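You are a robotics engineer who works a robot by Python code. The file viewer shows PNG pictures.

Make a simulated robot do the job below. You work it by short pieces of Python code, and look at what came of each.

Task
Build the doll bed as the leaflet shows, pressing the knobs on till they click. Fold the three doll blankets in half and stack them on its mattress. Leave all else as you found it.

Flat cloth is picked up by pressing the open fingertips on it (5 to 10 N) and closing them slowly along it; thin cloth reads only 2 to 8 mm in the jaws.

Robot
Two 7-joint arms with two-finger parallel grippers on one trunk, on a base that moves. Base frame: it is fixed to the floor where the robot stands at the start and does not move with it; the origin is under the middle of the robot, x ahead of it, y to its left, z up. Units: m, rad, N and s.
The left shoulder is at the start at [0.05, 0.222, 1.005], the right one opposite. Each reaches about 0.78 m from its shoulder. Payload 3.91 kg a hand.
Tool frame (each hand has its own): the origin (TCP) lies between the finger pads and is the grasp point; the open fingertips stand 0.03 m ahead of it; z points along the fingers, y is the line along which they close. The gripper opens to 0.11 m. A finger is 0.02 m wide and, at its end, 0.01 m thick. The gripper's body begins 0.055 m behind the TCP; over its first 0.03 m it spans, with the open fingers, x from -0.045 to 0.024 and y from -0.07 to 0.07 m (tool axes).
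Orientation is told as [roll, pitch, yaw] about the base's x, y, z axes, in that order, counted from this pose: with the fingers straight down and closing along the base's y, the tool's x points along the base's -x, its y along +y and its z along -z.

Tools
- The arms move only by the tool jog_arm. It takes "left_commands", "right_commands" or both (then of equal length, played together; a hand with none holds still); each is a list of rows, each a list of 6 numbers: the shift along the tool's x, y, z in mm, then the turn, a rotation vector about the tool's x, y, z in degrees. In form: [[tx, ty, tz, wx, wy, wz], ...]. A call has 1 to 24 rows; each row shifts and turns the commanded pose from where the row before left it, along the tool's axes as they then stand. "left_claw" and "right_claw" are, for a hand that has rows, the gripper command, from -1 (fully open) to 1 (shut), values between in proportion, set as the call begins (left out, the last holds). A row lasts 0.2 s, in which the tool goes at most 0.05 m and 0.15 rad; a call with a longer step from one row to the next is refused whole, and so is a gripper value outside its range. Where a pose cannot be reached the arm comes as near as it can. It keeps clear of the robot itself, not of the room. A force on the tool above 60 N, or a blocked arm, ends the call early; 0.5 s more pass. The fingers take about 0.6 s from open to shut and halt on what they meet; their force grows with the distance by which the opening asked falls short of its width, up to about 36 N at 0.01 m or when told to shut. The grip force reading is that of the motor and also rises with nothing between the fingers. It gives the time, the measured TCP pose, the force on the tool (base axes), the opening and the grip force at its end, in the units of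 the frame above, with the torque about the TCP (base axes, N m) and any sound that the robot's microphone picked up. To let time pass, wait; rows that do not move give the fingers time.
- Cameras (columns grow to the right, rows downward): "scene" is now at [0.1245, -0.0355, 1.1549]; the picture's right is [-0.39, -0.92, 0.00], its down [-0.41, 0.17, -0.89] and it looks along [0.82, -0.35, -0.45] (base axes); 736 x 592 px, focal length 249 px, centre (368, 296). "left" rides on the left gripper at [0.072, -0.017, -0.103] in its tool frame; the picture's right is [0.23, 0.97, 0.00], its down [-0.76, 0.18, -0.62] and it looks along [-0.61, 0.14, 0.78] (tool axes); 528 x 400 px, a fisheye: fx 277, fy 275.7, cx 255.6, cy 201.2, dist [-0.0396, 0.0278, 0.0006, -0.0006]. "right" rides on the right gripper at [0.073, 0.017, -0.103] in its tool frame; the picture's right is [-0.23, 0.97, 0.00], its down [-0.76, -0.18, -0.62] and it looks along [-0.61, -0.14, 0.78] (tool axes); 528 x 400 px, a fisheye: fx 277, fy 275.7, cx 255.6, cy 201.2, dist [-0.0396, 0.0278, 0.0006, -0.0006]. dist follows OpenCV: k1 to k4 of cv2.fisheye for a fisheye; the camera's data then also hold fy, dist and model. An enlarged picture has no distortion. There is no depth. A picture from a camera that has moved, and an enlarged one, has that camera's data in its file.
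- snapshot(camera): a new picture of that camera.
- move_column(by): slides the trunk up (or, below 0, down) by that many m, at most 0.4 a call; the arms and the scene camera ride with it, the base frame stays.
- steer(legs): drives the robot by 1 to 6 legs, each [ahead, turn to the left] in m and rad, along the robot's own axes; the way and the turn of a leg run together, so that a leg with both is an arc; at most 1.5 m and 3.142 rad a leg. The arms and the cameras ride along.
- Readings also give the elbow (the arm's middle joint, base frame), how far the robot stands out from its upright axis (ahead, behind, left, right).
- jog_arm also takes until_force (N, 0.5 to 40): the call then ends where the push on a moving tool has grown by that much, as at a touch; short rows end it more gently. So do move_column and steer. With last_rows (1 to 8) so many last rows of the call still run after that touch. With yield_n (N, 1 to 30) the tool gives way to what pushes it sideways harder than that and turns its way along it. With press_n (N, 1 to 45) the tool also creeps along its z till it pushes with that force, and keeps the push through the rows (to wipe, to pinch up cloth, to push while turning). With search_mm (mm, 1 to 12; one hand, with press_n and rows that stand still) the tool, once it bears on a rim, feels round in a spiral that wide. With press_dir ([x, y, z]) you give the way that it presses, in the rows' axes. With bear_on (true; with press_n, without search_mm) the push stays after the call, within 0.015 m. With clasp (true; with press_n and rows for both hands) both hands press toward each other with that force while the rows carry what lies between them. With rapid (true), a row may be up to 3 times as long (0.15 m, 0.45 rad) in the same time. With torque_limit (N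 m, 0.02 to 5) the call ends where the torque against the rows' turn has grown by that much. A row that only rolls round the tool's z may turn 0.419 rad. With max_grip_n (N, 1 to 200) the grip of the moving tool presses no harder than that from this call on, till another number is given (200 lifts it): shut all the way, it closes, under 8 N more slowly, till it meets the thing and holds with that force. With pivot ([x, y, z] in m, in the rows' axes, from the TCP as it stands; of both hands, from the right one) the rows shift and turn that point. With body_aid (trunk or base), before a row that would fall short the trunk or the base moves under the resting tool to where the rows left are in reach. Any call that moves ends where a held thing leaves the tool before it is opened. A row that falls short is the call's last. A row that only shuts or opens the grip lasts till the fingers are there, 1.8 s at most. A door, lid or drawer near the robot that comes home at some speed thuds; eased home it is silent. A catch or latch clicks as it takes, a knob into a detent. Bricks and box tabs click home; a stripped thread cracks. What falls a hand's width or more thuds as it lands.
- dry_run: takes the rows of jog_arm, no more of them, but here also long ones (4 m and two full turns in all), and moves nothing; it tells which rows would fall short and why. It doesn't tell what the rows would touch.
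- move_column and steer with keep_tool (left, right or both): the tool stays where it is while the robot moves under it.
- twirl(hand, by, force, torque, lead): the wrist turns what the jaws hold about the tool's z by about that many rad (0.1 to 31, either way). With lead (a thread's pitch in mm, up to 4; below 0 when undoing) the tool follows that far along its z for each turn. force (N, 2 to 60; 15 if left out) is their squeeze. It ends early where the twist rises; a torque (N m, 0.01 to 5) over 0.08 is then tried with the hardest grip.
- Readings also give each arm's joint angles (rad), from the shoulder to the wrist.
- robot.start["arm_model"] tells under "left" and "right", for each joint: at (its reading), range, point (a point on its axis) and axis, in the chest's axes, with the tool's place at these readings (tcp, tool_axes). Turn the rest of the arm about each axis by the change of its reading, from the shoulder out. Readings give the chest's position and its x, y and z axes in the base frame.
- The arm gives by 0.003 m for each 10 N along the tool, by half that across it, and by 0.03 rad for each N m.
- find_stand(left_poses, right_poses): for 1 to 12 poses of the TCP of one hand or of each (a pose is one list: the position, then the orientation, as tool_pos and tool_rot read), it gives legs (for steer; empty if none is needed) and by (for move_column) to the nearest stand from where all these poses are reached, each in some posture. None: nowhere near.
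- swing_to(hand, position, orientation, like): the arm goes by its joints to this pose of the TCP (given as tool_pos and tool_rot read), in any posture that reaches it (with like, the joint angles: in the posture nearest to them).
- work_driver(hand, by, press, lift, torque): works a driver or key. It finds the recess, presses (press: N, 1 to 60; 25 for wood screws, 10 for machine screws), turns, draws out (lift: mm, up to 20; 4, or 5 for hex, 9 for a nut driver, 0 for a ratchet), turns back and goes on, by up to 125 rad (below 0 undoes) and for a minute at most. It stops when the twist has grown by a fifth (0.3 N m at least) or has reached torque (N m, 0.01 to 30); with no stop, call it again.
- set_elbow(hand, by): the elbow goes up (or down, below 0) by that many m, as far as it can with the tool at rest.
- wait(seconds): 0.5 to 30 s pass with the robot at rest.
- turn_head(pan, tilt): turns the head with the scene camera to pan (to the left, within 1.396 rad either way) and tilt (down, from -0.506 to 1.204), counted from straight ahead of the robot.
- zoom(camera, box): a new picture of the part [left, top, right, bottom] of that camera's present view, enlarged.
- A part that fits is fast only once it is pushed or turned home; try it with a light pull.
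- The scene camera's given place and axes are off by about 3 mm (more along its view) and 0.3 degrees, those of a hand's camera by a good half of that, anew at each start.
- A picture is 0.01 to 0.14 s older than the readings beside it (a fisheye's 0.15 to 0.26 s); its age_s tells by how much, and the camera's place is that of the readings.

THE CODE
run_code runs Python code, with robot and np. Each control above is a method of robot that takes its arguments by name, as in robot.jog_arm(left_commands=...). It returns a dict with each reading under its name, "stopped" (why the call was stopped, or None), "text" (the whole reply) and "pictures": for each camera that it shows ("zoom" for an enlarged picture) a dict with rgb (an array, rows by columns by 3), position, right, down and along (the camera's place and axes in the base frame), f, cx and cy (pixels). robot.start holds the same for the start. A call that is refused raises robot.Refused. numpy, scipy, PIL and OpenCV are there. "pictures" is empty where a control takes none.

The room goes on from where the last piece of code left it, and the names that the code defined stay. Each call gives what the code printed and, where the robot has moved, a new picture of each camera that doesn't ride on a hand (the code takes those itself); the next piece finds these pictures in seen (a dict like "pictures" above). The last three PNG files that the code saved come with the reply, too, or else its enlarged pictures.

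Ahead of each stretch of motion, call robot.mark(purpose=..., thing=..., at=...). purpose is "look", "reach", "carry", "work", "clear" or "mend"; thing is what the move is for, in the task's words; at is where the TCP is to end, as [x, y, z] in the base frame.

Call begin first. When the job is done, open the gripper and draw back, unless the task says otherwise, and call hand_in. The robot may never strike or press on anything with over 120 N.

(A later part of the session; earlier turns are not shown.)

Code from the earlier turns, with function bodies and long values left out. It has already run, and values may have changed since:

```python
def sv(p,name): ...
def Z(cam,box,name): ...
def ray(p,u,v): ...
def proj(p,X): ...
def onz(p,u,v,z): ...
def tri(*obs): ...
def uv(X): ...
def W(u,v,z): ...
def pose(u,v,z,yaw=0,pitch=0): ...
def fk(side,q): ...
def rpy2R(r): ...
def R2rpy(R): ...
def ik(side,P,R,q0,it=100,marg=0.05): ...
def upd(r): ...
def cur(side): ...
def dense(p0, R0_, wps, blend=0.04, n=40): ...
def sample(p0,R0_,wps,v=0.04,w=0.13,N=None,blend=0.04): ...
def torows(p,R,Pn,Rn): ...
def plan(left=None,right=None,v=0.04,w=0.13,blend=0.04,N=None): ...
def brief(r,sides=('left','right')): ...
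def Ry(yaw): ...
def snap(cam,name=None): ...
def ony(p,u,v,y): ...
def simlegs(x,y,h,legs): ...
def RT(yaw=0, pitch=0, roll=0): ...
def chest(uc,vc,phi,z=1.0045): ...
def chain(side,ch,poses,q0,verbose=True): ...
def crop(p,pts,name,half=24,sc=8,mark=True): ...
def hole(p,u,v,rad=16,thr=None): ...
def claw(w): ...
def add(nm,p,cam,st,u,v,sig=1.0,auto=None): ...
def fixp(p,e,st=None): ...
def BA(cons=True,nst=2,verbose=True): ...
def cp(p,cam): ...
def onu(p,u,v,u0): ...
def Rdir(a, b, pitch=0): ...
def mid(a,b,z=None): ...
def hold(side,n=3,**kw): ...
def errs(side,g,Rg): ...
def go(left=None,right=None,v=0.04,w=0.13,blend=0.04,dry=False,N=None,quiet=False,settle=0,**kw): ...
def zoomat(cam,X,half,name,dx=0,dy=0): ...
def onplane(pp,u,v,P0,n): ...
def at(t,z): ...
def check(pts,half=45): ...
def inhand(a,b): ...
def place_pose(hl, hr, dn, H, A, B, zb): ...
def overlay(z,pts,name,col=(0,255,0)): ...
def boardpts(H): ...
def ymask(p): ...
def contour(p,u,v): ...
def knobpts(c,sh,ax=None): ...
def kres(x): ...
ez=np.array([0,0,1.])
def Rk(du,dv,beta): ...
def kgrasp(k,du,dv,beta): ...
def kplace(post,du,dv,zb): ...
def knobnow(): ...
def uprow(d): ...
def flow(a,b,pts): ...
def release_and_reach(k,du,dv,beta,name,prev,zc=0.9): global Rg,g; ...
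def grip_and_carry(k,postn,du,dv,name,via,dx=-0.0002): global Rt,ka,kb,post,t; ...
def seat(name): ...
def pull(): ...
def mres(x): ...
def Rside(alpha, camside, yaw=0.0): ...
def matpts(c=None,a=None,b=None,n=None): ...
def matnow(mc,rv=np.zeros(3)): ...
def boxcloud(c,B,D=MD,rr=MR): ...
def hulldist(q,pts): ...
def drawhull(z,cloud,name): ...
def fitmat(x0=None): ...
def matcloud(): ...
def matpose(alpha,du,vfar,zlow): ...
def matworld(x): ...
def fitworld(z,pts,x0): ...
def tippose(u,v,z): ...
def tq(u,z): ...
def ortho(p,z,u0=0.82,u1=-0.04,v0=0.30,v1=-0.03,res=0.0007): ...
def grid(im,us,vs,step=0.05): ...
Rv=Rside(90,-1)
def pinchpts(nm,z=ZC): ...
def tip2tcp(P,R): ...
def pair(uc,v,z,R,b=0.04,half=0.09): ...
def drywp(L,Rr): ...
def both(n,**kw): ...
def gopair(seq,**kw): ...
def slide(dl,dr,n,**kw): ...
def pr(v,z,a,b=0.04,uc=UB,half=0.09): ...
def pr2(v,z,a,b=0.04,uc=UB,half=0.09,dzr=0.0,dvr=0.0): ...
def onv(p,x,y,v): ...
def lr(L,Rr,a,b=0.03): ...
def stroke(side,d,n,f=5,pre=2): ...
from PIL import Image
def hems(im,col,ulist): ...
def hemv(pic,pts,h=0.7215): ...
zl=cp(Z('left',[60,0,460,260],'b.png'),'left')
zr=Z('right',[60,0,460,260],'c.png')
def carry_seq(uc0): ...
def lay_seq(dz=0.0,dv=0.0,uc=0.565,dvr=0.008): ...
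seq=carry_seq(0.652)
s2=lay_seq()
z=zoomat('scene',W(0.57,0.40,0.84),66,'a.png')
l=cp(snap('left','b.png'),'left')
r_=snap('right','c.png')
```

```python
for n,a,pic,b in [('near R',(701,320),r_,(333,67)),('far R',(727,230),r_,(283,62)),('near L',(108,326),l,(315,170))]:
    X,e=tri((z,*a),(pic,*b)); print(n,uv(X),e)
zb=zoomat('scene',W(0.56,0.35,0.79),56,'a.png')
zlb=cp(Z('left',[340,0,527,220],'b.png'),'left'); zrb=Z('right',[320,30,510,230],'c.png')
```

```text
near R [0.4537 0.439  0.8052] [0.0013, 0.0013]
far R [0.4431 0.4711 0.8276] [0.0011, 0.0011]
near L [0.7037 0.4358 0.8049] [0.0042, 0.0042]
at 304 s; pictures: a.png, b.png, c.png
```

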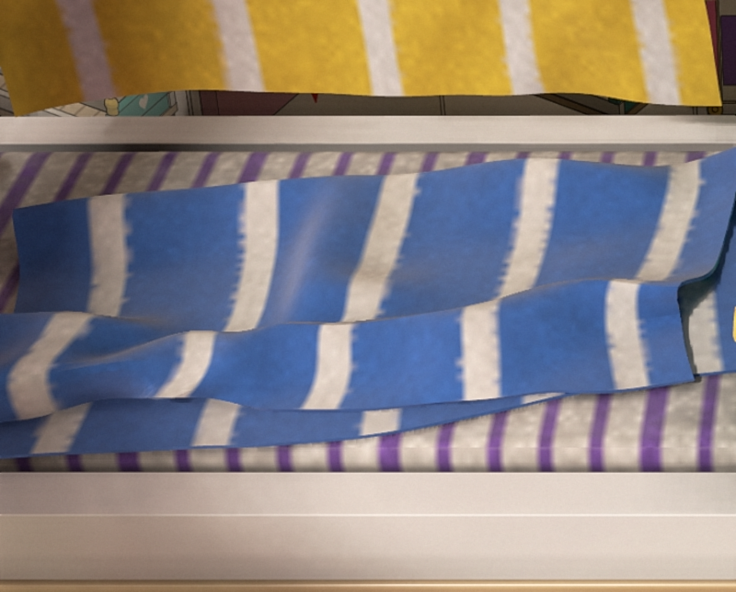

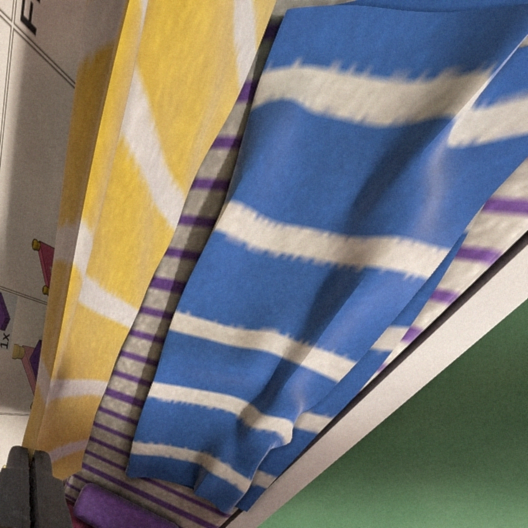

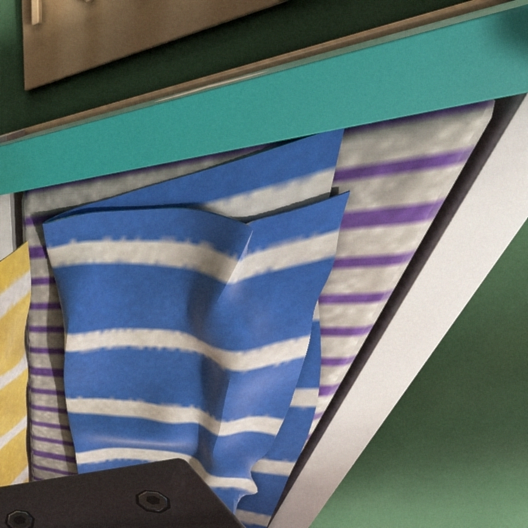

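```python
for n,a,pic,b in [('top R corner',(697,379),zrb,(349,192)),('fold R end',(735,148),zrb,(45,220)),('ridge R',(681,286),zrb,(248,222)),('fold L end',(15,209),zlb,(127,474)),('a4',(480,304),zrb,(232,360)),('a3',(338,324),zrb,(220,422)),('h3',(325,409),zrb,(280,428)),('h2',(172,398),zrb,(256,488))]:
    X,e=tri((zb,*a),(pic,*b)); print(n,uv(X),e)
print('bot R corner~',uv(onz(zrb,343,128,0.783)),'(may be hidden by the footboard)')
print('L corners',uv(onz(zlb,232,511,0.784)),uv(onz(zlb,248,512,0.781)))
zb2=zoomat('scene',W(0.66,0.33,0.785),30,'a.png')
```

```text
top R corner [0.4531 0.3192 0.7838] [0.0014, 0.0014]
fold R end [0.4483 0.435  0.7893] [0.0002, 0.0002]
ridge R [0.4583 0.3489 0.7967] [0.0, 0.0]
fold L end [0.6864 0.3891 0.7967] [0.0011, 0.0011]
a4 [0.5213 0.3388 0.7978] [0.0004, 0.0004]
a3 [0.5653 0.3339 0.793 ] [0.0009, 0.0009]
h3 [0.5677 0.3061 0.7842] [0.0018, 0.0018]
h2 [0.6122 0.3049 0.7895] [0.0011, 0.0011]
bot R corner~ [0.4332 0.328  0.783 ] (may be hidden by the footboard)
L corners [0.6801 0.2933 0.784 ] [0.6759 0.2824 0.781 ]
at 304 s; pictures: a.png
```

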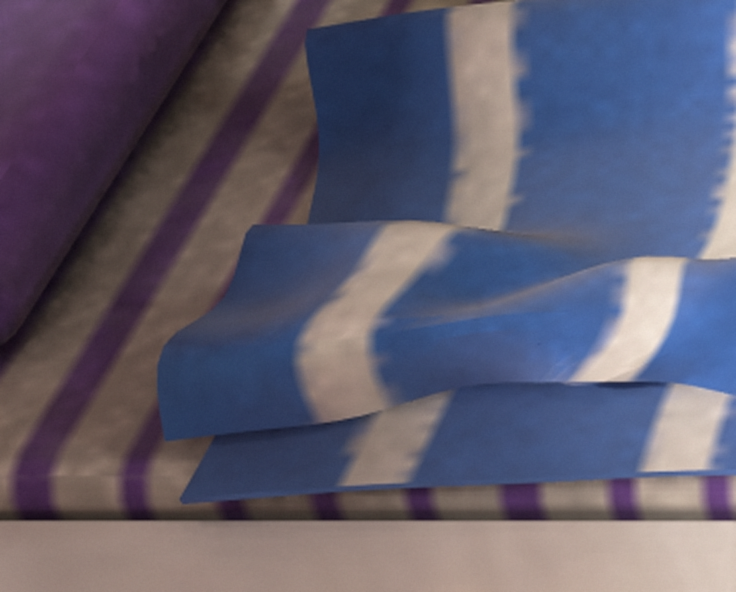

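```python
s2=lay_seq(uc=0.562)
s2[0]=pr2(0.436,0.897,57,0.012,uc=0.563,dvr=0.008,dzr=-0.002)
robot.mark(purpose='carry',thing='yellow doll blanket',at=[float(x) for x in s2[-1][0][0]])
r=gopair(s2,v=0.012,settle=3)
z=zoomat('scene',W(0.57,0.36,0.80),66,'a.png')
l=cp(snap('left','b.png'),'left'); r_=snap('right','c.png')
```

```text
t 308.5 stopped: None
  left uv [0.6524 0.3021 0.8296] rot [-0.696  0.    -0.192] F [-0.6, 0.0, 0.8] T [0.22, 0.06, 0.06] w 0.0022 gf 36.0 q [1.538, 0.96, -1.662, 1.986, -2.229, 1.051, -0.527]
  right uv [0.473  0.3112 0.8286] rot [-0.703  0.005 -0.195] F [1.8, -2.0, 0.4] T [0.13, 0.05, -0.14] w 0.0022 gf 36.1 q [1.639, 0.122, -1.775, 1.667, 0.925, -1.513, 0.236]
  >> left joints allow a turn about the tool's z of: [2.793, -4.363]
  >> right joints allow a turn about the tool's z of: [3.84, -3.491]
  >> stops so far: 1
at 309 s; pictures: scene, a.png, b.png, c.png
```

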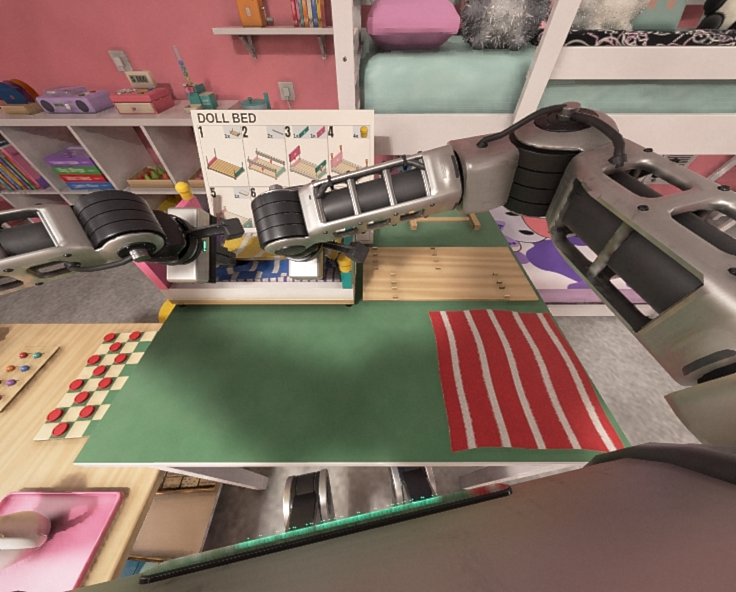

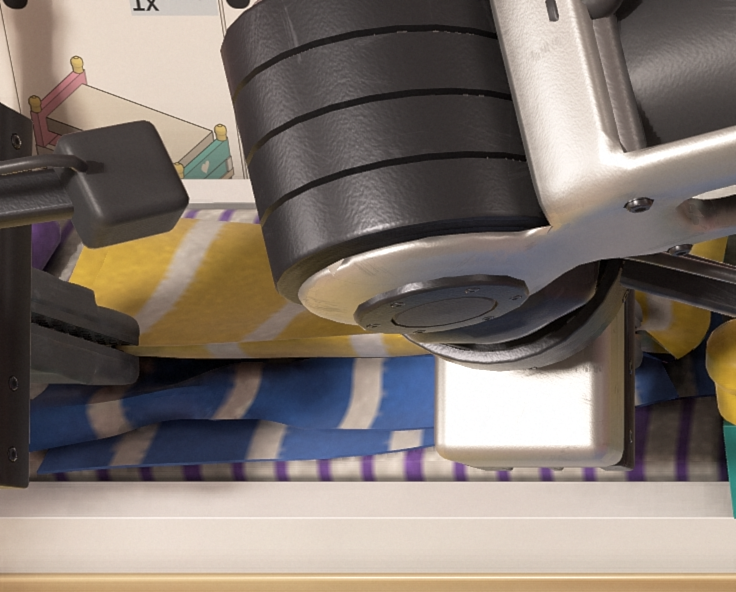

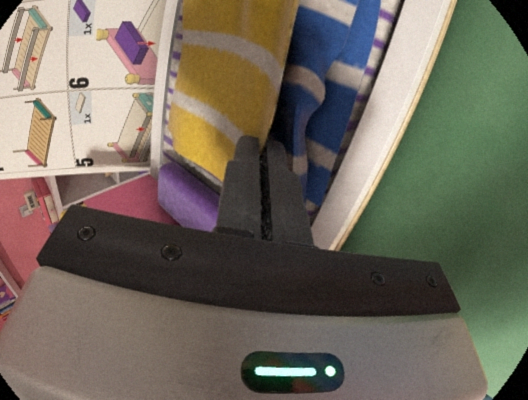

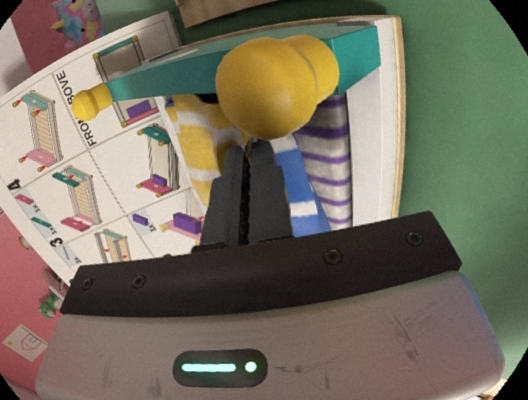

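```python
zl=cp(Z('left',[140,0,340,200],'b.png'),'left'); zr=Z('right',[140,70,280,210],'c.png')
for q in [(170,150),(172,100),(182,40)]: print(uv(onz(l,*q,0.788)))
for q in [(80,245),(200,222),(250,223)]: print('s',uv(onz(z,*q,0.788)))
```

```text
[0.7073 0.4255 0.788 ]
[0.6605 0.4292 0.788 ]
[0.6087 0.4269 0.788 ]
s [0.7056 0.4096 0.788 ]
s [0.6611 0.4256 0.788 ]
s [0.6399 0.4249 0.788 ]
at 309 s; pictures: b.png, c.png
```

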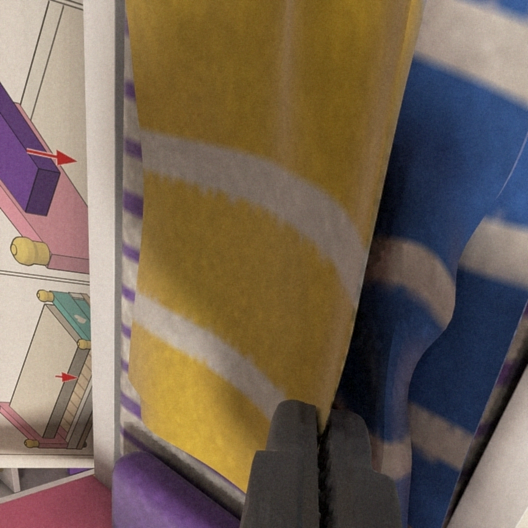

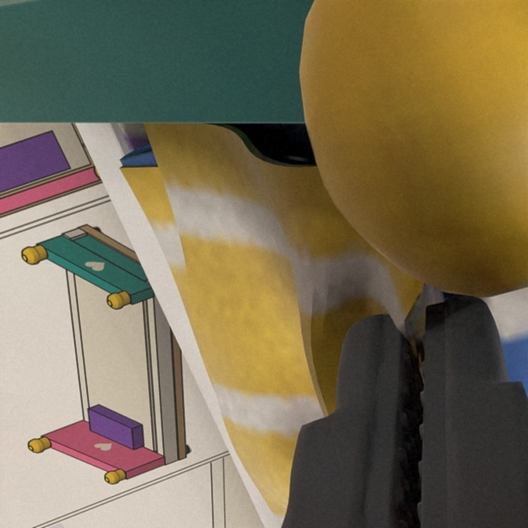

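```python
sc=zoomat('scene',W(0.128,0.12,0.72),120,'x.png')
im1,us,vs=ortho(sc,0.7215,u0=0.29,u1=-0.03,v0=0.275,v1=-0.02,res=0.0005)
Image.fromarray(im1).save('a.png')
hems(im1,'red',np.arange(0.01,0.255,0.0125))
print([uv(x) for x in pinchpts('red')])
```

```text
0.01 far 0.25 near 0.0065 mid 0.1282
0.035 far 0.249 near 0.002 mid 0.1255
0.048 far 0.2495 near 0.0035 mid 0.1265
0.06 far 0.251 near 0.005 mid 0.128
0.085 far 0.2555 near 0.006 mid 0.1307
0.097 far 0.2565 near 0.006 mid 0.1312
0.11 far 0.2585 near 0.006 mid 0.1322
0.135 far 0.259 near 0.006 mid 0.1325
0.148 far 0.259 near 0.0065 mid 0.1327
0.16 far 0.258 near 0.007 mid 0.1325
0.172 far 0.195 near 0.1735 mid 0.1842
0.185 far 0.255 near 0.0085 mid 0.1317
0.197 far 0.254 near 0.0085 mid 0.1312
0.21 far 0.254 near 0.008 mid 0.131
0.222 far 0.2035 near 0.2035 mid 0.2035
0.235 far 0.254 near 0.0055 mid 0.1297
0.248 far 0.254 near 0.0035 mid 0.1287
[array([0.2173, 0.1323, 0.7225]), array([0.0373, 0.126 , 0.7225])]
at 309 s; pictures: x.png, a.png
```

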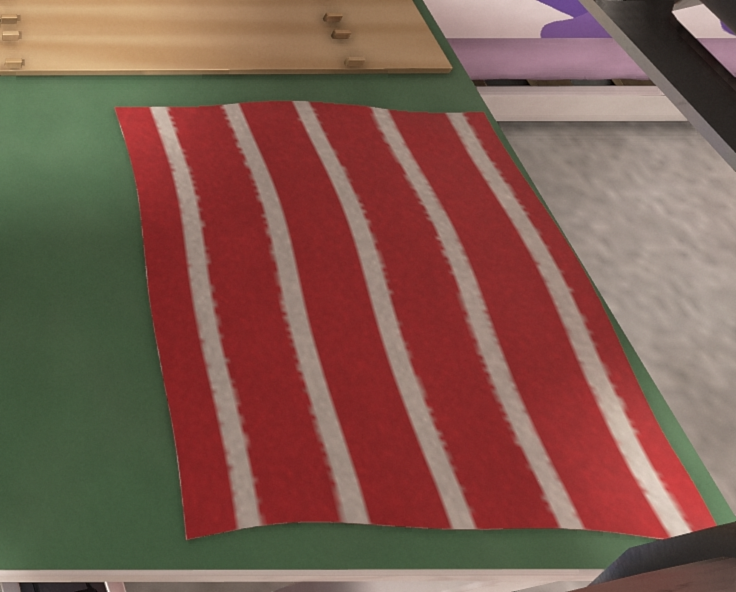

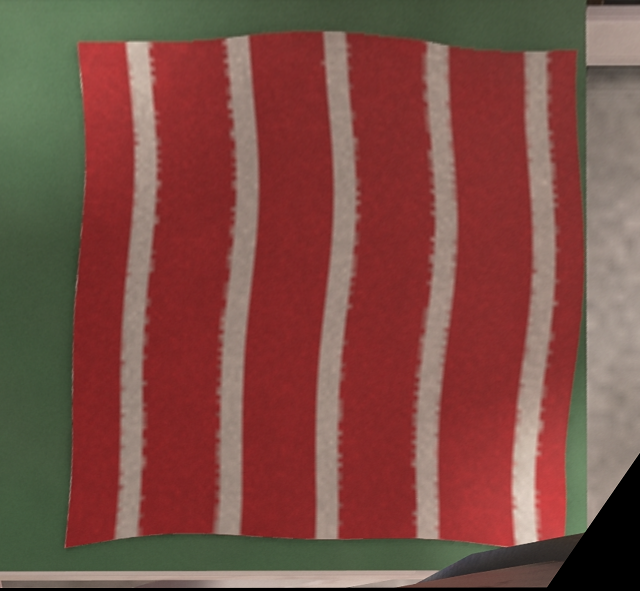

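```python
PL,PR=W(0.2155,0.131,0.7232),W(0.0355,0.125,0.7232)
out=[pr2(0.296,0.838,52,0.02,uc=0.562,dvr=0.008),pr2(0.235,0.895,68,0.05,uc=0.545,dvr=0.004),pr2(0.19,0.90,85,0.08,uc=0.36),pr2(0.135,0.80,90,0.04,uc=0.135,dvr=-0.005)]
fin=[((tip2tcp(PL+0.035*ez,Rv),Rv,0.02),(tip2tcp(PR+0.035*ez,Rv),Rv,0.02)),((tip2tcp(PL,Rv),Rv),(tip2tcp(PR,Rv),Rv))]
drywp([x for x,y in out+fin],[y for x,y in out+fin])
```

```text
every row is in reach
at 309 s; pictures: scene
```

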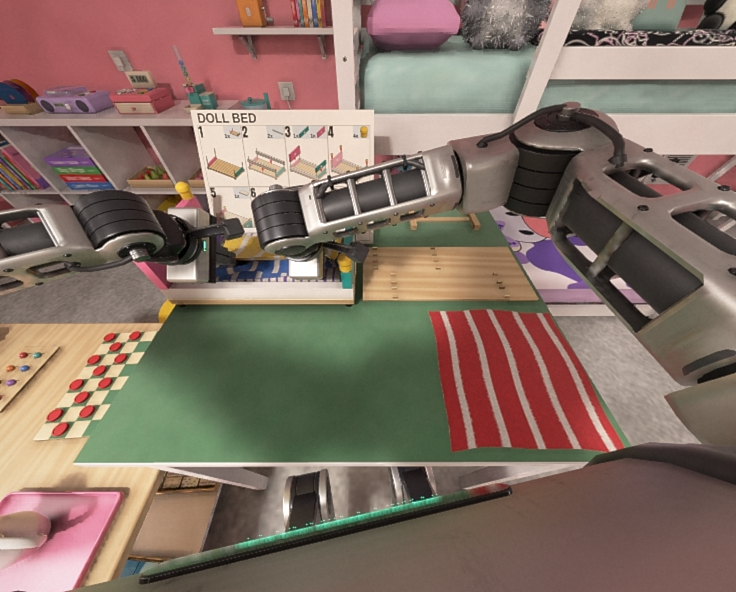

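```python
robot.mark(purpose='clear',thing='yellow doll blanket',at=[float(x) for x in out[1][0][0]])
r=upd(robot.jog_arm(left_commands=[[0]*6]*2,right_commands=[[0]*6]*2,left_claw=claw(0.016),right_claw=claw(0.016)))
r=gopair(out[:2],v=0.018,settle=2)
z=zoomat('scene',W(0.57,0.36,0.80),66,'a.png')
l=cp(snap('left','b.png'),'left'); r_=snap('right','c.png')
```

```text
t 311.8 stopped: None
  left uv [0.635  0.2238 0.9225] rot [-0.382  0.002 -0.192] F [0.4, -0.2, -1.0] T [0.04, 0.16, 0.04] w 0.0163 gf 0.0 q [1.782, 0.967, -1.513, 2.073, -1.662, 1.485, -0.63]
  right uv [0.4537 0.2274 0.9233] rot [-0.389 -0.009 -0.19 ] F [-0.9, -1.6, -1.0] T [0.13, -0.2, -0.14] w 0.0163 gf 0.1 q [1.761, 0.197, -1.477, 1.812, 1.4, -1.728, 0.194]
  >> left joints allow a turn about the tool's z of: [2.269, -3.665]
  >> right joints allow a turn about the tool's z of: [2.793, -3.142]
  >> stops so far: 1
at 312 s; pictures: scene, a.png, b.png, c.png
```

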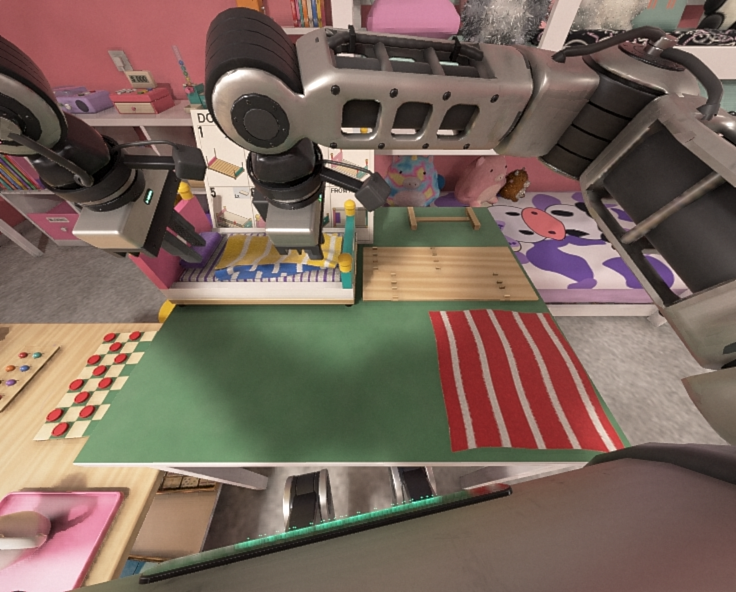

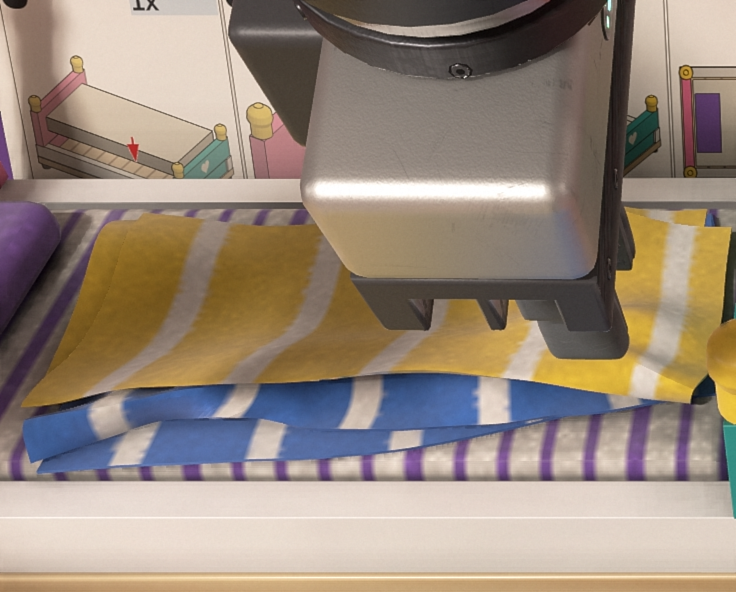

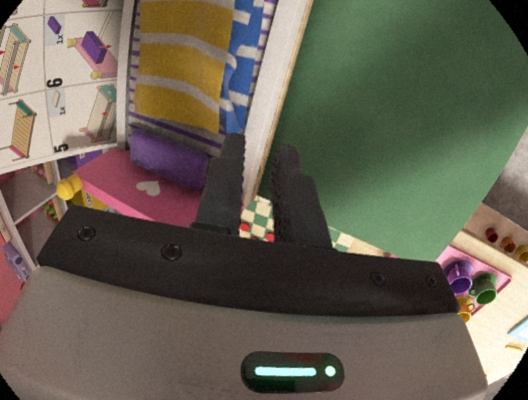

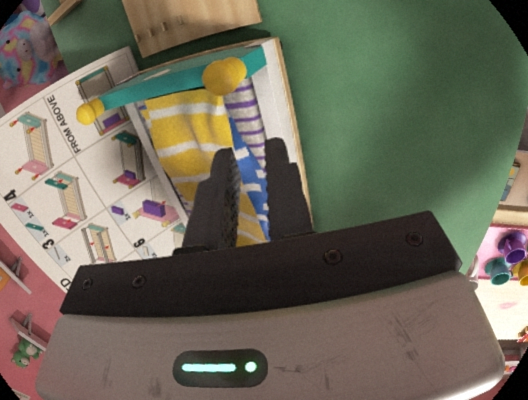

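```python
robot.mark(purpose='reach',thing='red doll blanket',at=[float(x) for x in tip2tcp(PL,Rv)])
r=gopair(out[2:]+fin,v=0.036,settle=1,left_claw=claw(0.036),right_claw=claw(0.036))
print(uv(tip2tcp(PL,Rv)),uv(tip2tcp(PR,Rv)))
if not r['stopped']:
    r=both(6,press_n=8)
zl=cp(Z('left',[60,0,460,260],'b.png'),'left'); zr=Z('right',[60,0,460,260],'c.png')
z=zoomat('scene',W(0.57,0.36,0.80),62,'a.png')
```

```text
t 315.5 stopped: None
  left uv [0.2157 0.1312 0.752 ] rot [ 0.     0.    -0.187] F [-0.2, -1.0, 0.4] T [0.1, 0.0, 0.12] w 0.0362 gf 0.0 q [1.279, -0.41, -1.585, 1.326, -1.855, 1.606, -0.01]
  right uv [0.0353 0.1244 0.7547] rot [ 0.002  0.002 -0.194] F [-0.9, -1.8, 1.6] T [0.13, -0.01, 0.02] w 0.0362 gf 0.1 q [1.372, 1.819, -1.703, 2.382, 1.365, -1.316, -0.805]
  >> left joints allow a turn about the tool's z of: [2.967, -2.967]
  >> right joints allow a turn about the tool's z of: [3.84, -2.094]
  >> stops so far: 1
[0.2155 0.131  0.7532] [0.0355 0.125  0.7532]
t 316.9 stopped: None
  left uv [0.2157 0.1312 0.7513] rot [-0.002  0.002 -0.189] F [0.5, -1.0, 7.4] T [0.08, 0.0, 0.12] w 0.036 gf 0.2 q [1.279, -0.41, -1.588, 1.323, -1.855, 1.6, -0.012]
  right uv [0.0355 0.1241 0.7514] rot [ 0.     0.002 -0.194] F [0.9, -0.8, 7.0] T [0.07, 0.04, -0.03] w 0.0362 gf 0.0 q [1.363, 1.815, -1.712, 2.379, 1.353, -1.302, -0.803]
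  >> left joints allow a turn about the tool's z of: [2.967, -2.967]
  >> right joints allow a turn about the tool's z of: [3.84, -2.094]
  >> stops so far: 1
at 317 s; pictures: scene, b.png, c.png, a.png
```

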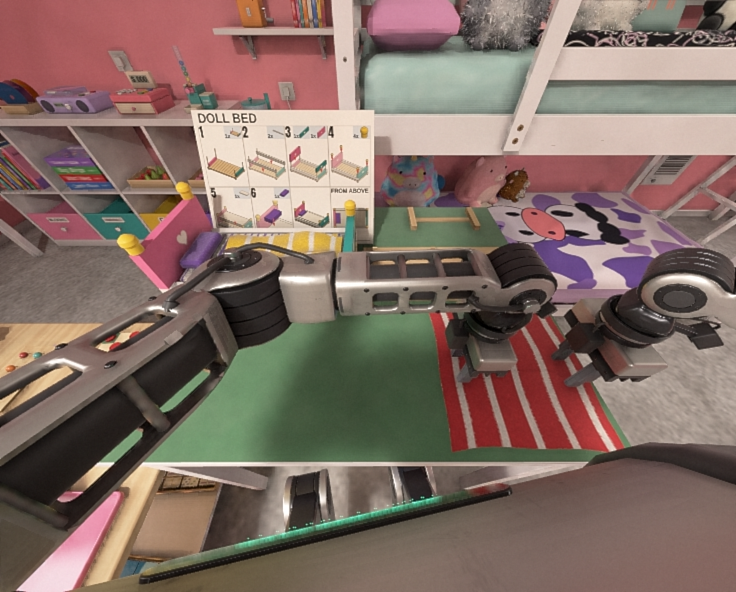

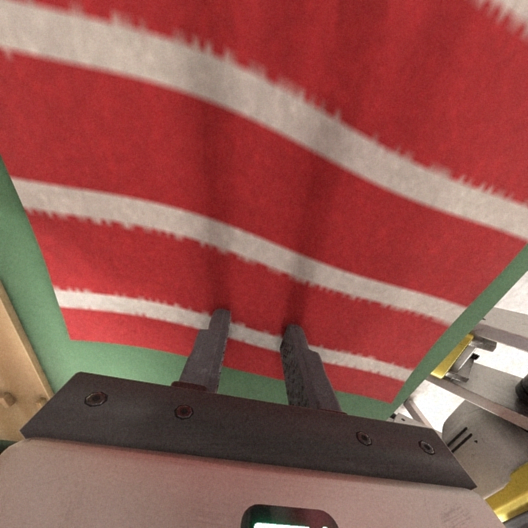

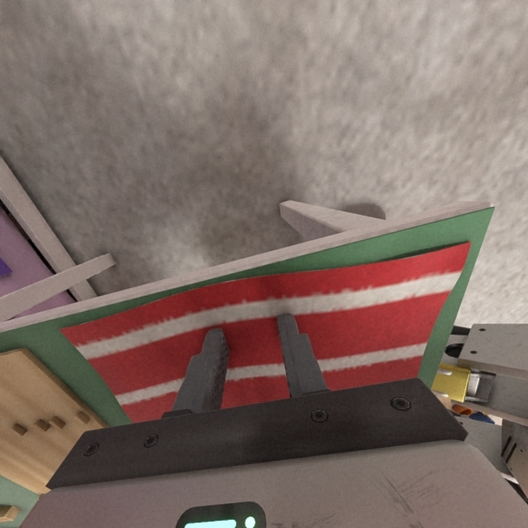

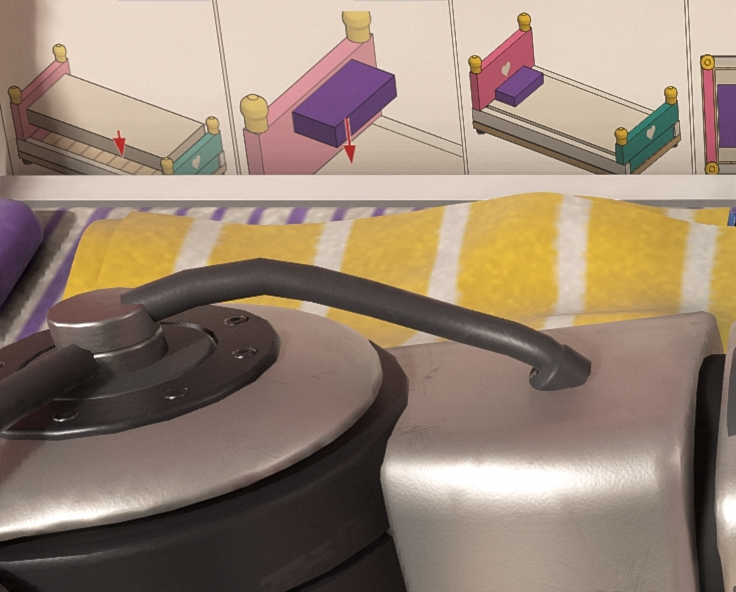

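```python
robot.mark(purpose='work',thing='red doll blanket',at=[float(x) for x in tip2tcp(PL,Rv)])
r=both(8,press_n=8,left_claw=1,right_claw=1,max_grip_n=30)
print(uv(np.array(r['left_elbow'])),uv(np.array(r['right_elbow'])))
zl=cp(Z('left',[60,0,460,260],'b.png'),'left'); zr=Z('right',[60,0,460,260],'c.png')
z=zoomat('scene',W(0.128,0.12,0.72),120,'a.png')
```

```text
t 319.7 stopped: None
  left uv [0.2156 0.1305 0.7513] rot [-0.005  0.003 -0.192] F [-1.2, -1.0, 7.1] T [0.11, 0.24, 0.12] w 0.0022 gf 35.9 q [1.281, -0.408, -1.59, 1.332, -1.857, 1.599, -0.01]
  right uv [0.0355 0.1244 0.7515] rot [ 0.     0.    -0.192] F [1.4, 0.2, 6.7] T [0.07, -0.1, -0.13] w 0.0022 gf 36.2 q [1.36, 1.815, -1.707, 2.379, 1.356, -1.3, -0.803]
  >> left joints allow a turn about the tool's z of: [2.967, -2.967]
  >> right joints allow a turn about the tool's z of: [3.84, -2.094]
  >> stops so far: 1
[0.5034 0.1085 0.938 ] [-0.1424 -0.0877  1.022 ]
at 320 s; pictures: scene, b.png, c.png, a.png
```

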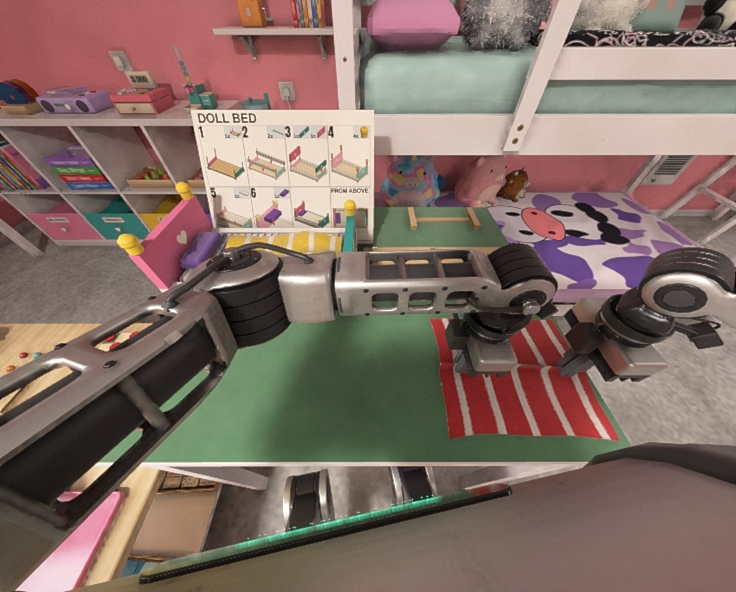

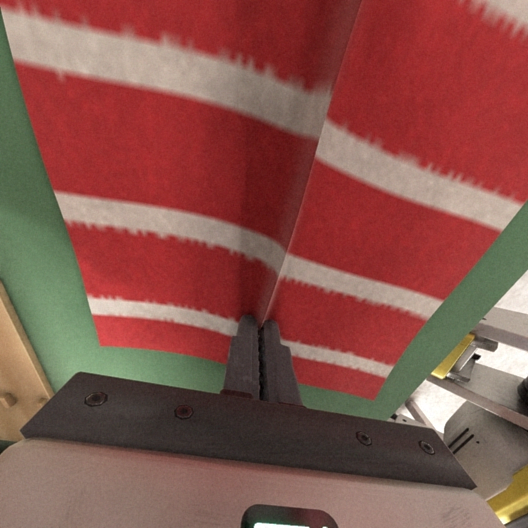

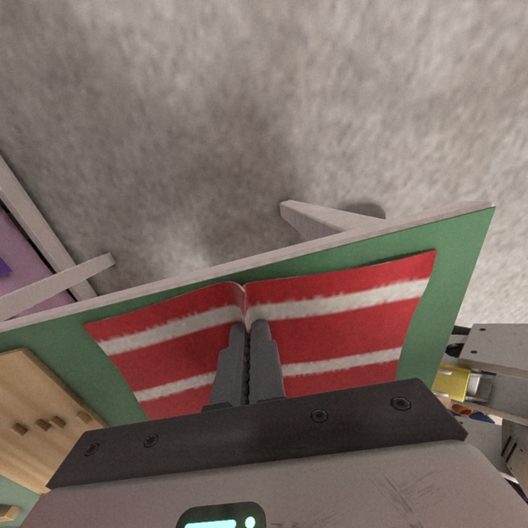

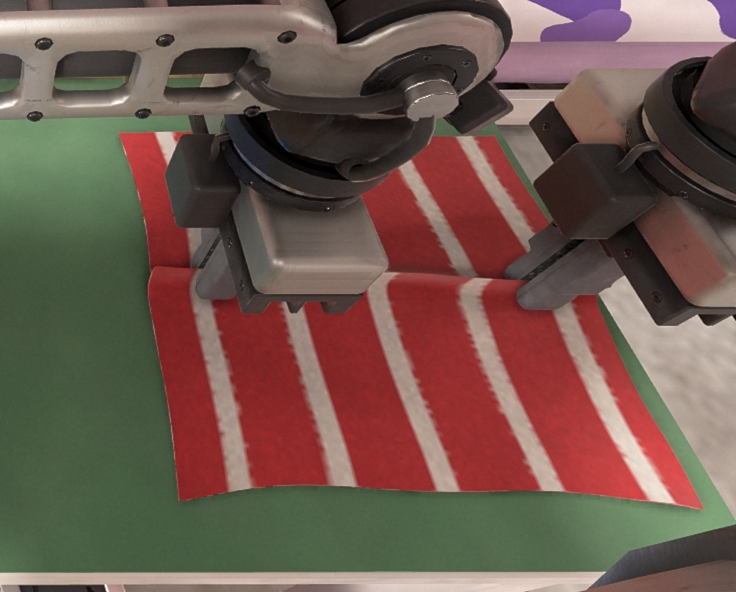

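```python
print('scene near',hemv(z,[(179,501),(238,490),(445,491),(660,502),(702,509)]))
print('scene far',hemv(z,[(119,132),(165,131),(468,137),(496,136)]))
seq=[pr2(0.133,0.79,90,0.03,uc=0.128,dvr=-0.006),pr2(0.175,0.90,88,0.05,uc=0.19,dvr=-0.003),pr2(0.26,0.99,78,0.08,uc=0.33),pr2(0.37,0.995,65,0.06,uc=0.53),pr2(0.432,0.935,58,0.03,uc=0.564,dvr=0.006)]
s2=lay_seq(dz=0.008,dv=-0.002,uc=0.562)
drywp([x for x,y in seq+s2],[y for x,y in seq+s2])
```

```text
scene near [(np.float64(0.2575), np.float64(0.018)), (np.float64(0.228), np.float64(0.0228)), (np.float64(0.1282), np.float64(0.0224)), (np.float64(0.0274), np.float64(0.0178)), (np.float64(0.0093), np.float64(0.0149))]
scene far [(np.float64(0.251), np.float64(0.2354)), (np.float64(0.2202), np.float64(0.2363)), (np.float64(0.0205), np.float64(0.2316)), (np.float64(0.0016), np.float64(0.2324))]
every row is in reach
at 320 s; pictures: scene
```

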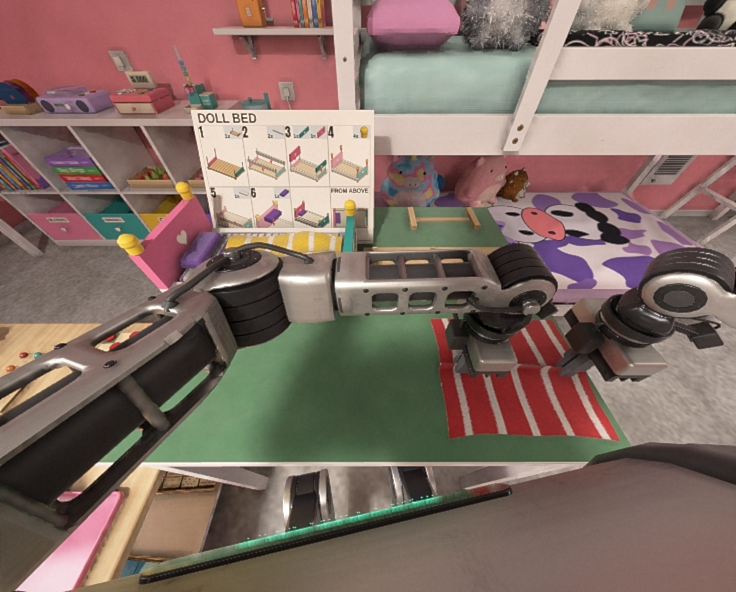

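```python
seq=[pr2(0.133,0.79,90,0.03,uc=0.128,dvr=-0.006),pr2(0.172,0.92,88,0.05,uc=0.185,dvr=-0.003),pr2(0.26,1.0,78,0.08,uc=0.33),pr2(0.37,0.998,65,0.06,uc=0.535),pr2(0.432,0.938,58,0.03,uc=0.564,dvr=0.006)]
drywp([x for x,y in seq],[y for x,y in seq])
robot.mark(purpose='carry',thing='red doll blanket',at=[float(x) for x in s2[-1][0][0]])
r=gopair(seq,v=0.028,settle=3)
z=zoomat('scene',W(0.57,0.385,0.825),68,'a.png')
l=cp(snap('left','b.png'),'left'); r_=snap('right','c.png')
```

```text
every row is in reach
t 326.3 stopped: None
  left uv [0.654  0.417  0.9616] rot [-0.553 -0.005 -0.187] F [0.3, -0.6, -0.7] T [0.19, 0.17, 0.02] w 0.0022 gf 35.9 q [1.707, 0.559, -1.442, 1.253, -1.806, 1.323, -1.033]
  right uv [0.4747 0.4222 0.9571] rot [-0.555  0.005 -0.19 ] F [0.6, -0.2, 1.4] T [0.28, 0.0, 0.07] w 0.0022 gf 36.7 q [1.834, 0.028, -1.663, 1.031, 1.323, -1.426, -0.375]
  >> left joints allow a turn about the tool's z of: [1.92, -4.538]
  >> right joints allow a turn about the tool's z of: [3.491, -2.618]
  >> stops so far: 1
at 327 s; pictures: scene, a.png, b.png, c.png
```

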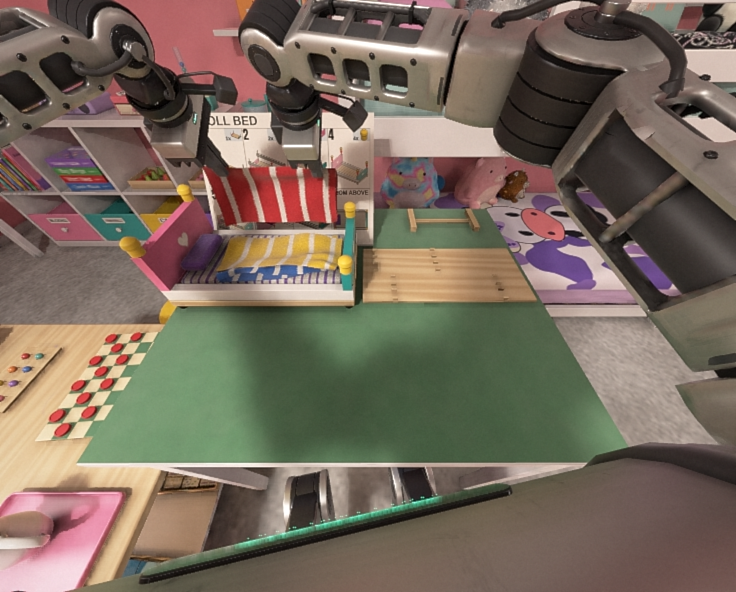

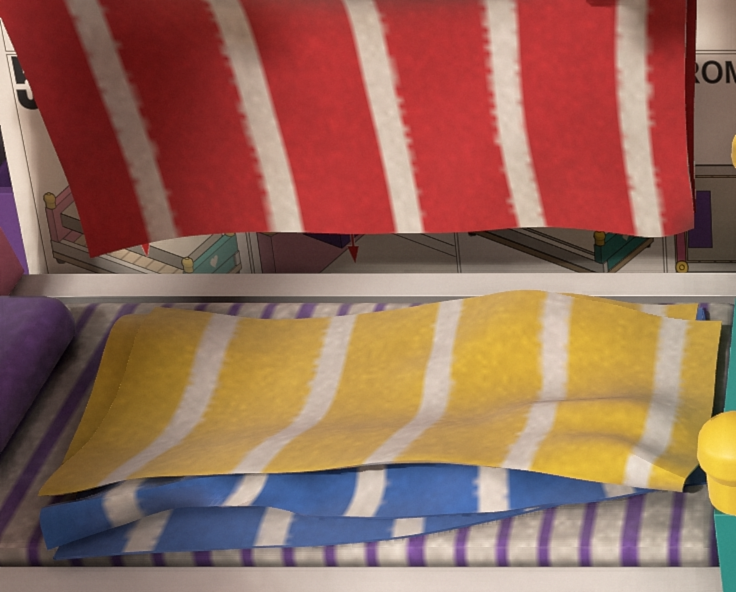

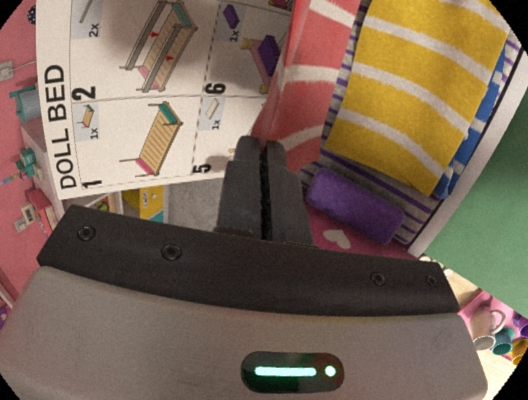

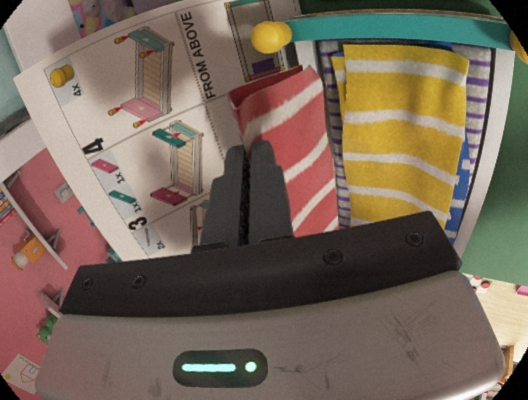

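```python
zr=Z('right',[220,20,490,290],'c.png'); zl=cp(Z('left',[280,0,520,220],'b.png'),'left')
def rz(q): return q
for n,a,pic,b in [('Y top far R',(720,322),r_,(344,45)),('Y bot far R',(696,303),r_,(332,57)),('Y fold R',(683,491),r_,(463,53)),('Y fold L',(39,494),l,(429,194)),('Y hem S4',(555,293),r_,(343,114)),('Y fold S4',(520,468),r_,(466,119)),('Y fold S3',(380,463),r_,(456,179)),
                  ('R hem S5',(650,236),r_,(320,84)),('R hem S4',(529,228),r_,(330,137)),('R corner L',(91,257),l,(312,165))]:
    X,e=tri((z,*a),(pic,*b)); print(n,uv(X),e)
```

```text
Y top far R [0.439  0.4237 0.786 ] [0.0005, 0.0005]
Y bot far R [0.4504 0.4368 0.7867] [0.0004, 0.0004]
Y fold R [0.4433 0.3172 0.7848] [0.0021, 0.0021]
Y fold L [0.6841 0.3071 0.7928] [0.0013, 0.0013]
Y hem S4 [0.5081 0.4302 0.7957] [0.0017, 0.0017]
Y fold S4 [0.5    0.3123 0.7996] [0.0045, 0.0045]
Y fold S3 [0.5557 0.3125 0.8034] [0.0003, 0.0003]
R hem S5 [0.4679 0.4404 0.8183] [0.001, 0.001]
R hem S4 [0.5166 0.4345 0.8258] [0.0004, 0.0004]
R corner L [0.7046 0.4281 0.8162] [0.0026, 0.0026]
at 327 s; pictures: c.png, b.png
```

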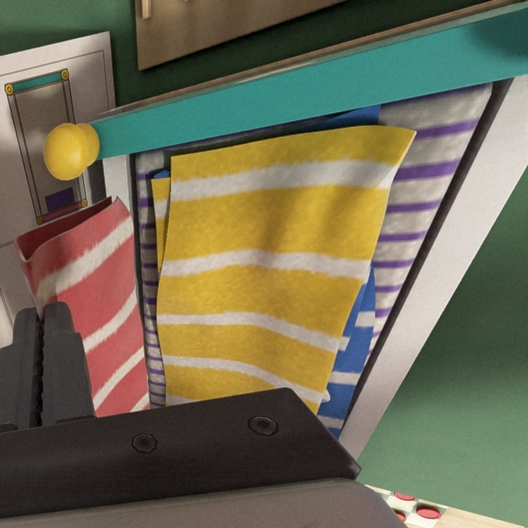

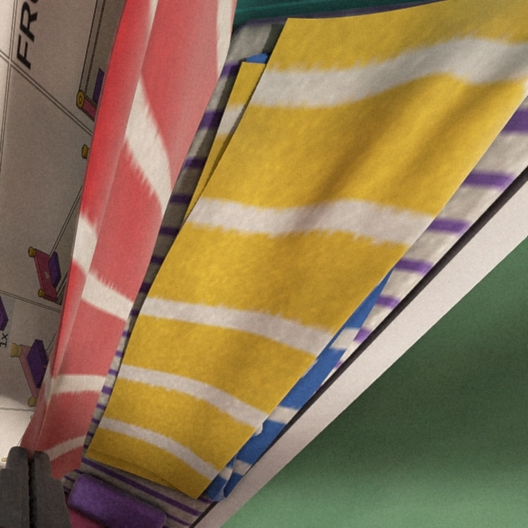

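```python
k=dict(uc=0.563,dvr=0.005)
s2=[pr2(0.421,0.908,57,0.012,**k),pr2(0.393,0.890,56,0.02,**k),pr2(0.362,0.865,54,0.02,**k),pr2(0.338,0.836,52,0.02,**k),pr2(0.322,0.812,50,0.02,**k)]
drywp([x for x,y in s2],[y for x,y in s2])
robot.mark(purpose='carry',thing='red doll blanket',at=[float(x) for x in s2[-1][0][0]])
r=gopair(s2,v=0.012,settle=3)
z=zoomat('scene',W(0.57,0.36,0.80),66,'a.png')
l=cp(snap('left'),'left'); r_=snap('right')
zl=cp(Z('left',[140,0,340,200],'b.png'),'left'); zr=Z('right',[140,70,300,230],'c.png')
```

```text
every row is in reach
t 331.4 stopped: None
  left uv [0.653  0.303  0.8346] rot [-0.703 -0.002 -0.192] F [0.5, -0.7, -0.2] T [0.2, 0.09, 0.02] w 0.0022 gf 35.9 q [1.428, 0.963, -1.536, 1.986, -2.257, 1.093, -0.569]
  right uv [0.4732 0.3073 0.8352] rot [-0.7   -0.002 -0.19 ] F [-0.2, -1.8, 2.5] T [0.42, -0.12, 0.03] w 0.0022 gf 36.0 q [1.709, 0.11, -1.843, 1.684, 0.984, -1.456, 0.284]
  >> left joints allow a turn about the tool's z of: [2.967, -4.363]
  >> right joints allow a turn about the tool's z of: [3.84, -3.491]
  >> stops so far: 1
at 331 s; pictures: scene, a.png, b.png, c.png
```

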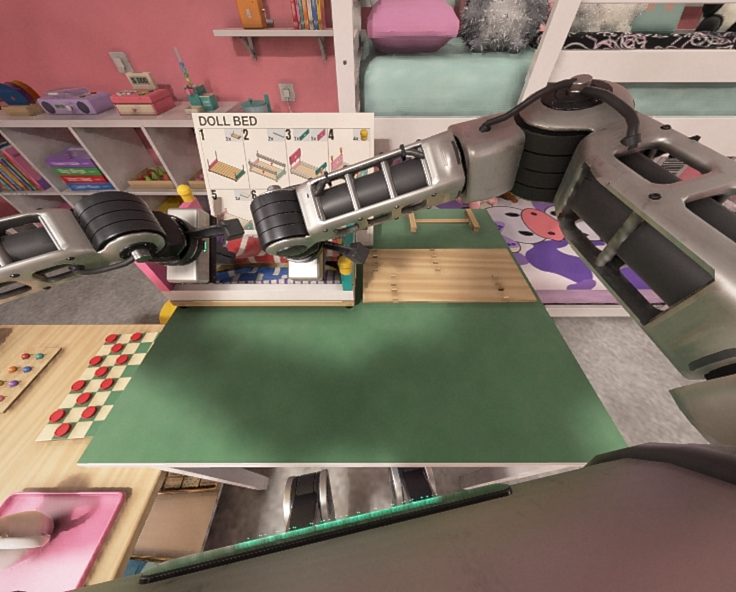

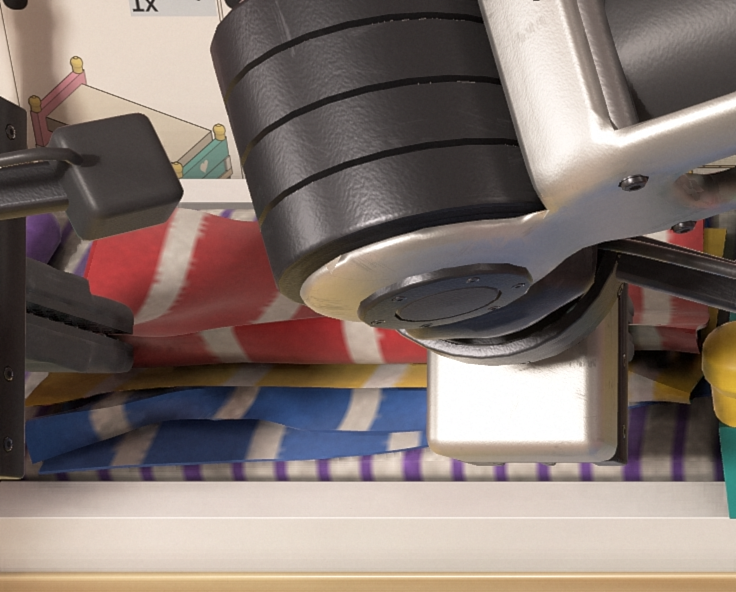

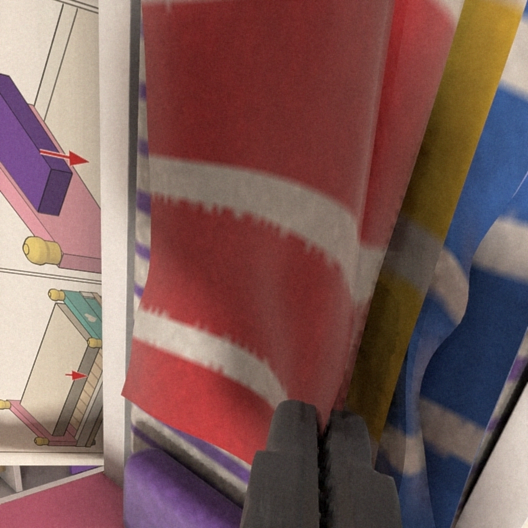

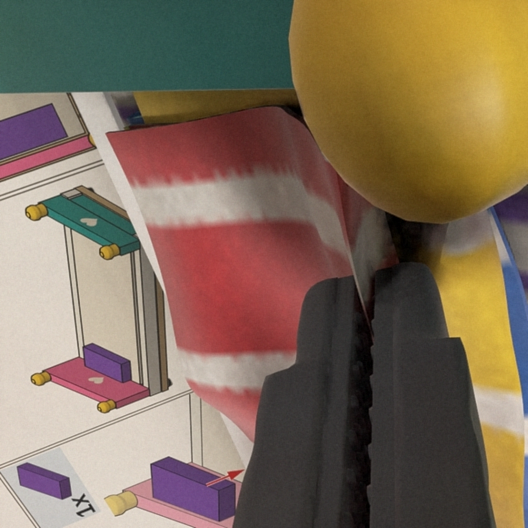

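```python
r=gopair([pr2(0.315,0.812,50,0.02,**k)],v=0.005,quiet=True)
out=[pr2(0.289,0.844,52,0.02,uc=0.563,dvr=0.005),pr2(0.235,0.90,66,0.04,uc=0.563,dvr=0.004)]
robot.mark(purpose='clear',thing='red doll blanket',at=[float(x) for x in out[1][0][0]])
r=upd(robot.jog_arm(left_commands=[[0]*6]*2,right_commands=[[0]*6]*2,left_claw=claw(0.016),right_claw=claw(0.016)))
r=gopair(out,v=0.018,settle=2)
z=zoomat('scene',W(0.57,0.36,0.80),66,'a.png')
l=cp(snap('left'),'left'); r_=snap('right')
zl=cp(Z('left',[90,0,310,200],'b.png'),'left'); zr=Z('right',[110,50,320,260],'c.png')
```

```text
t 335.3 stopped: None
  left uv [0.6535 0.2224 0.9276] rot [-0.422  0.    -0.192] F [-0.4, -2.1, -0.4] T [0.37, 0.08, 0.13] w 0.0163 gf 0.1 q [1.698, 1.033, -1.429, 2.1, -1.716, 1.491, -0.677]
  right uv [0.4732 0.2257 0.9276] rot [-0.426  0.    -0.187] F [0.9, -1.6, -0.7] T [0.25, 0.22, -0.07] w 0.0163 gf 0.1 q [1.838, 0.127, -1.566, 1.766, 1.424, -1.656, 0.223]
  >> left joints allow a turn about the tool's z of: [2.269, -3.665]
  >> right joints allow a turn about the tool's z of: [2.793, -3.142]
  >> stops so far: 1
at 335 s; pictures: scene, a.png, b.png, c.png
```

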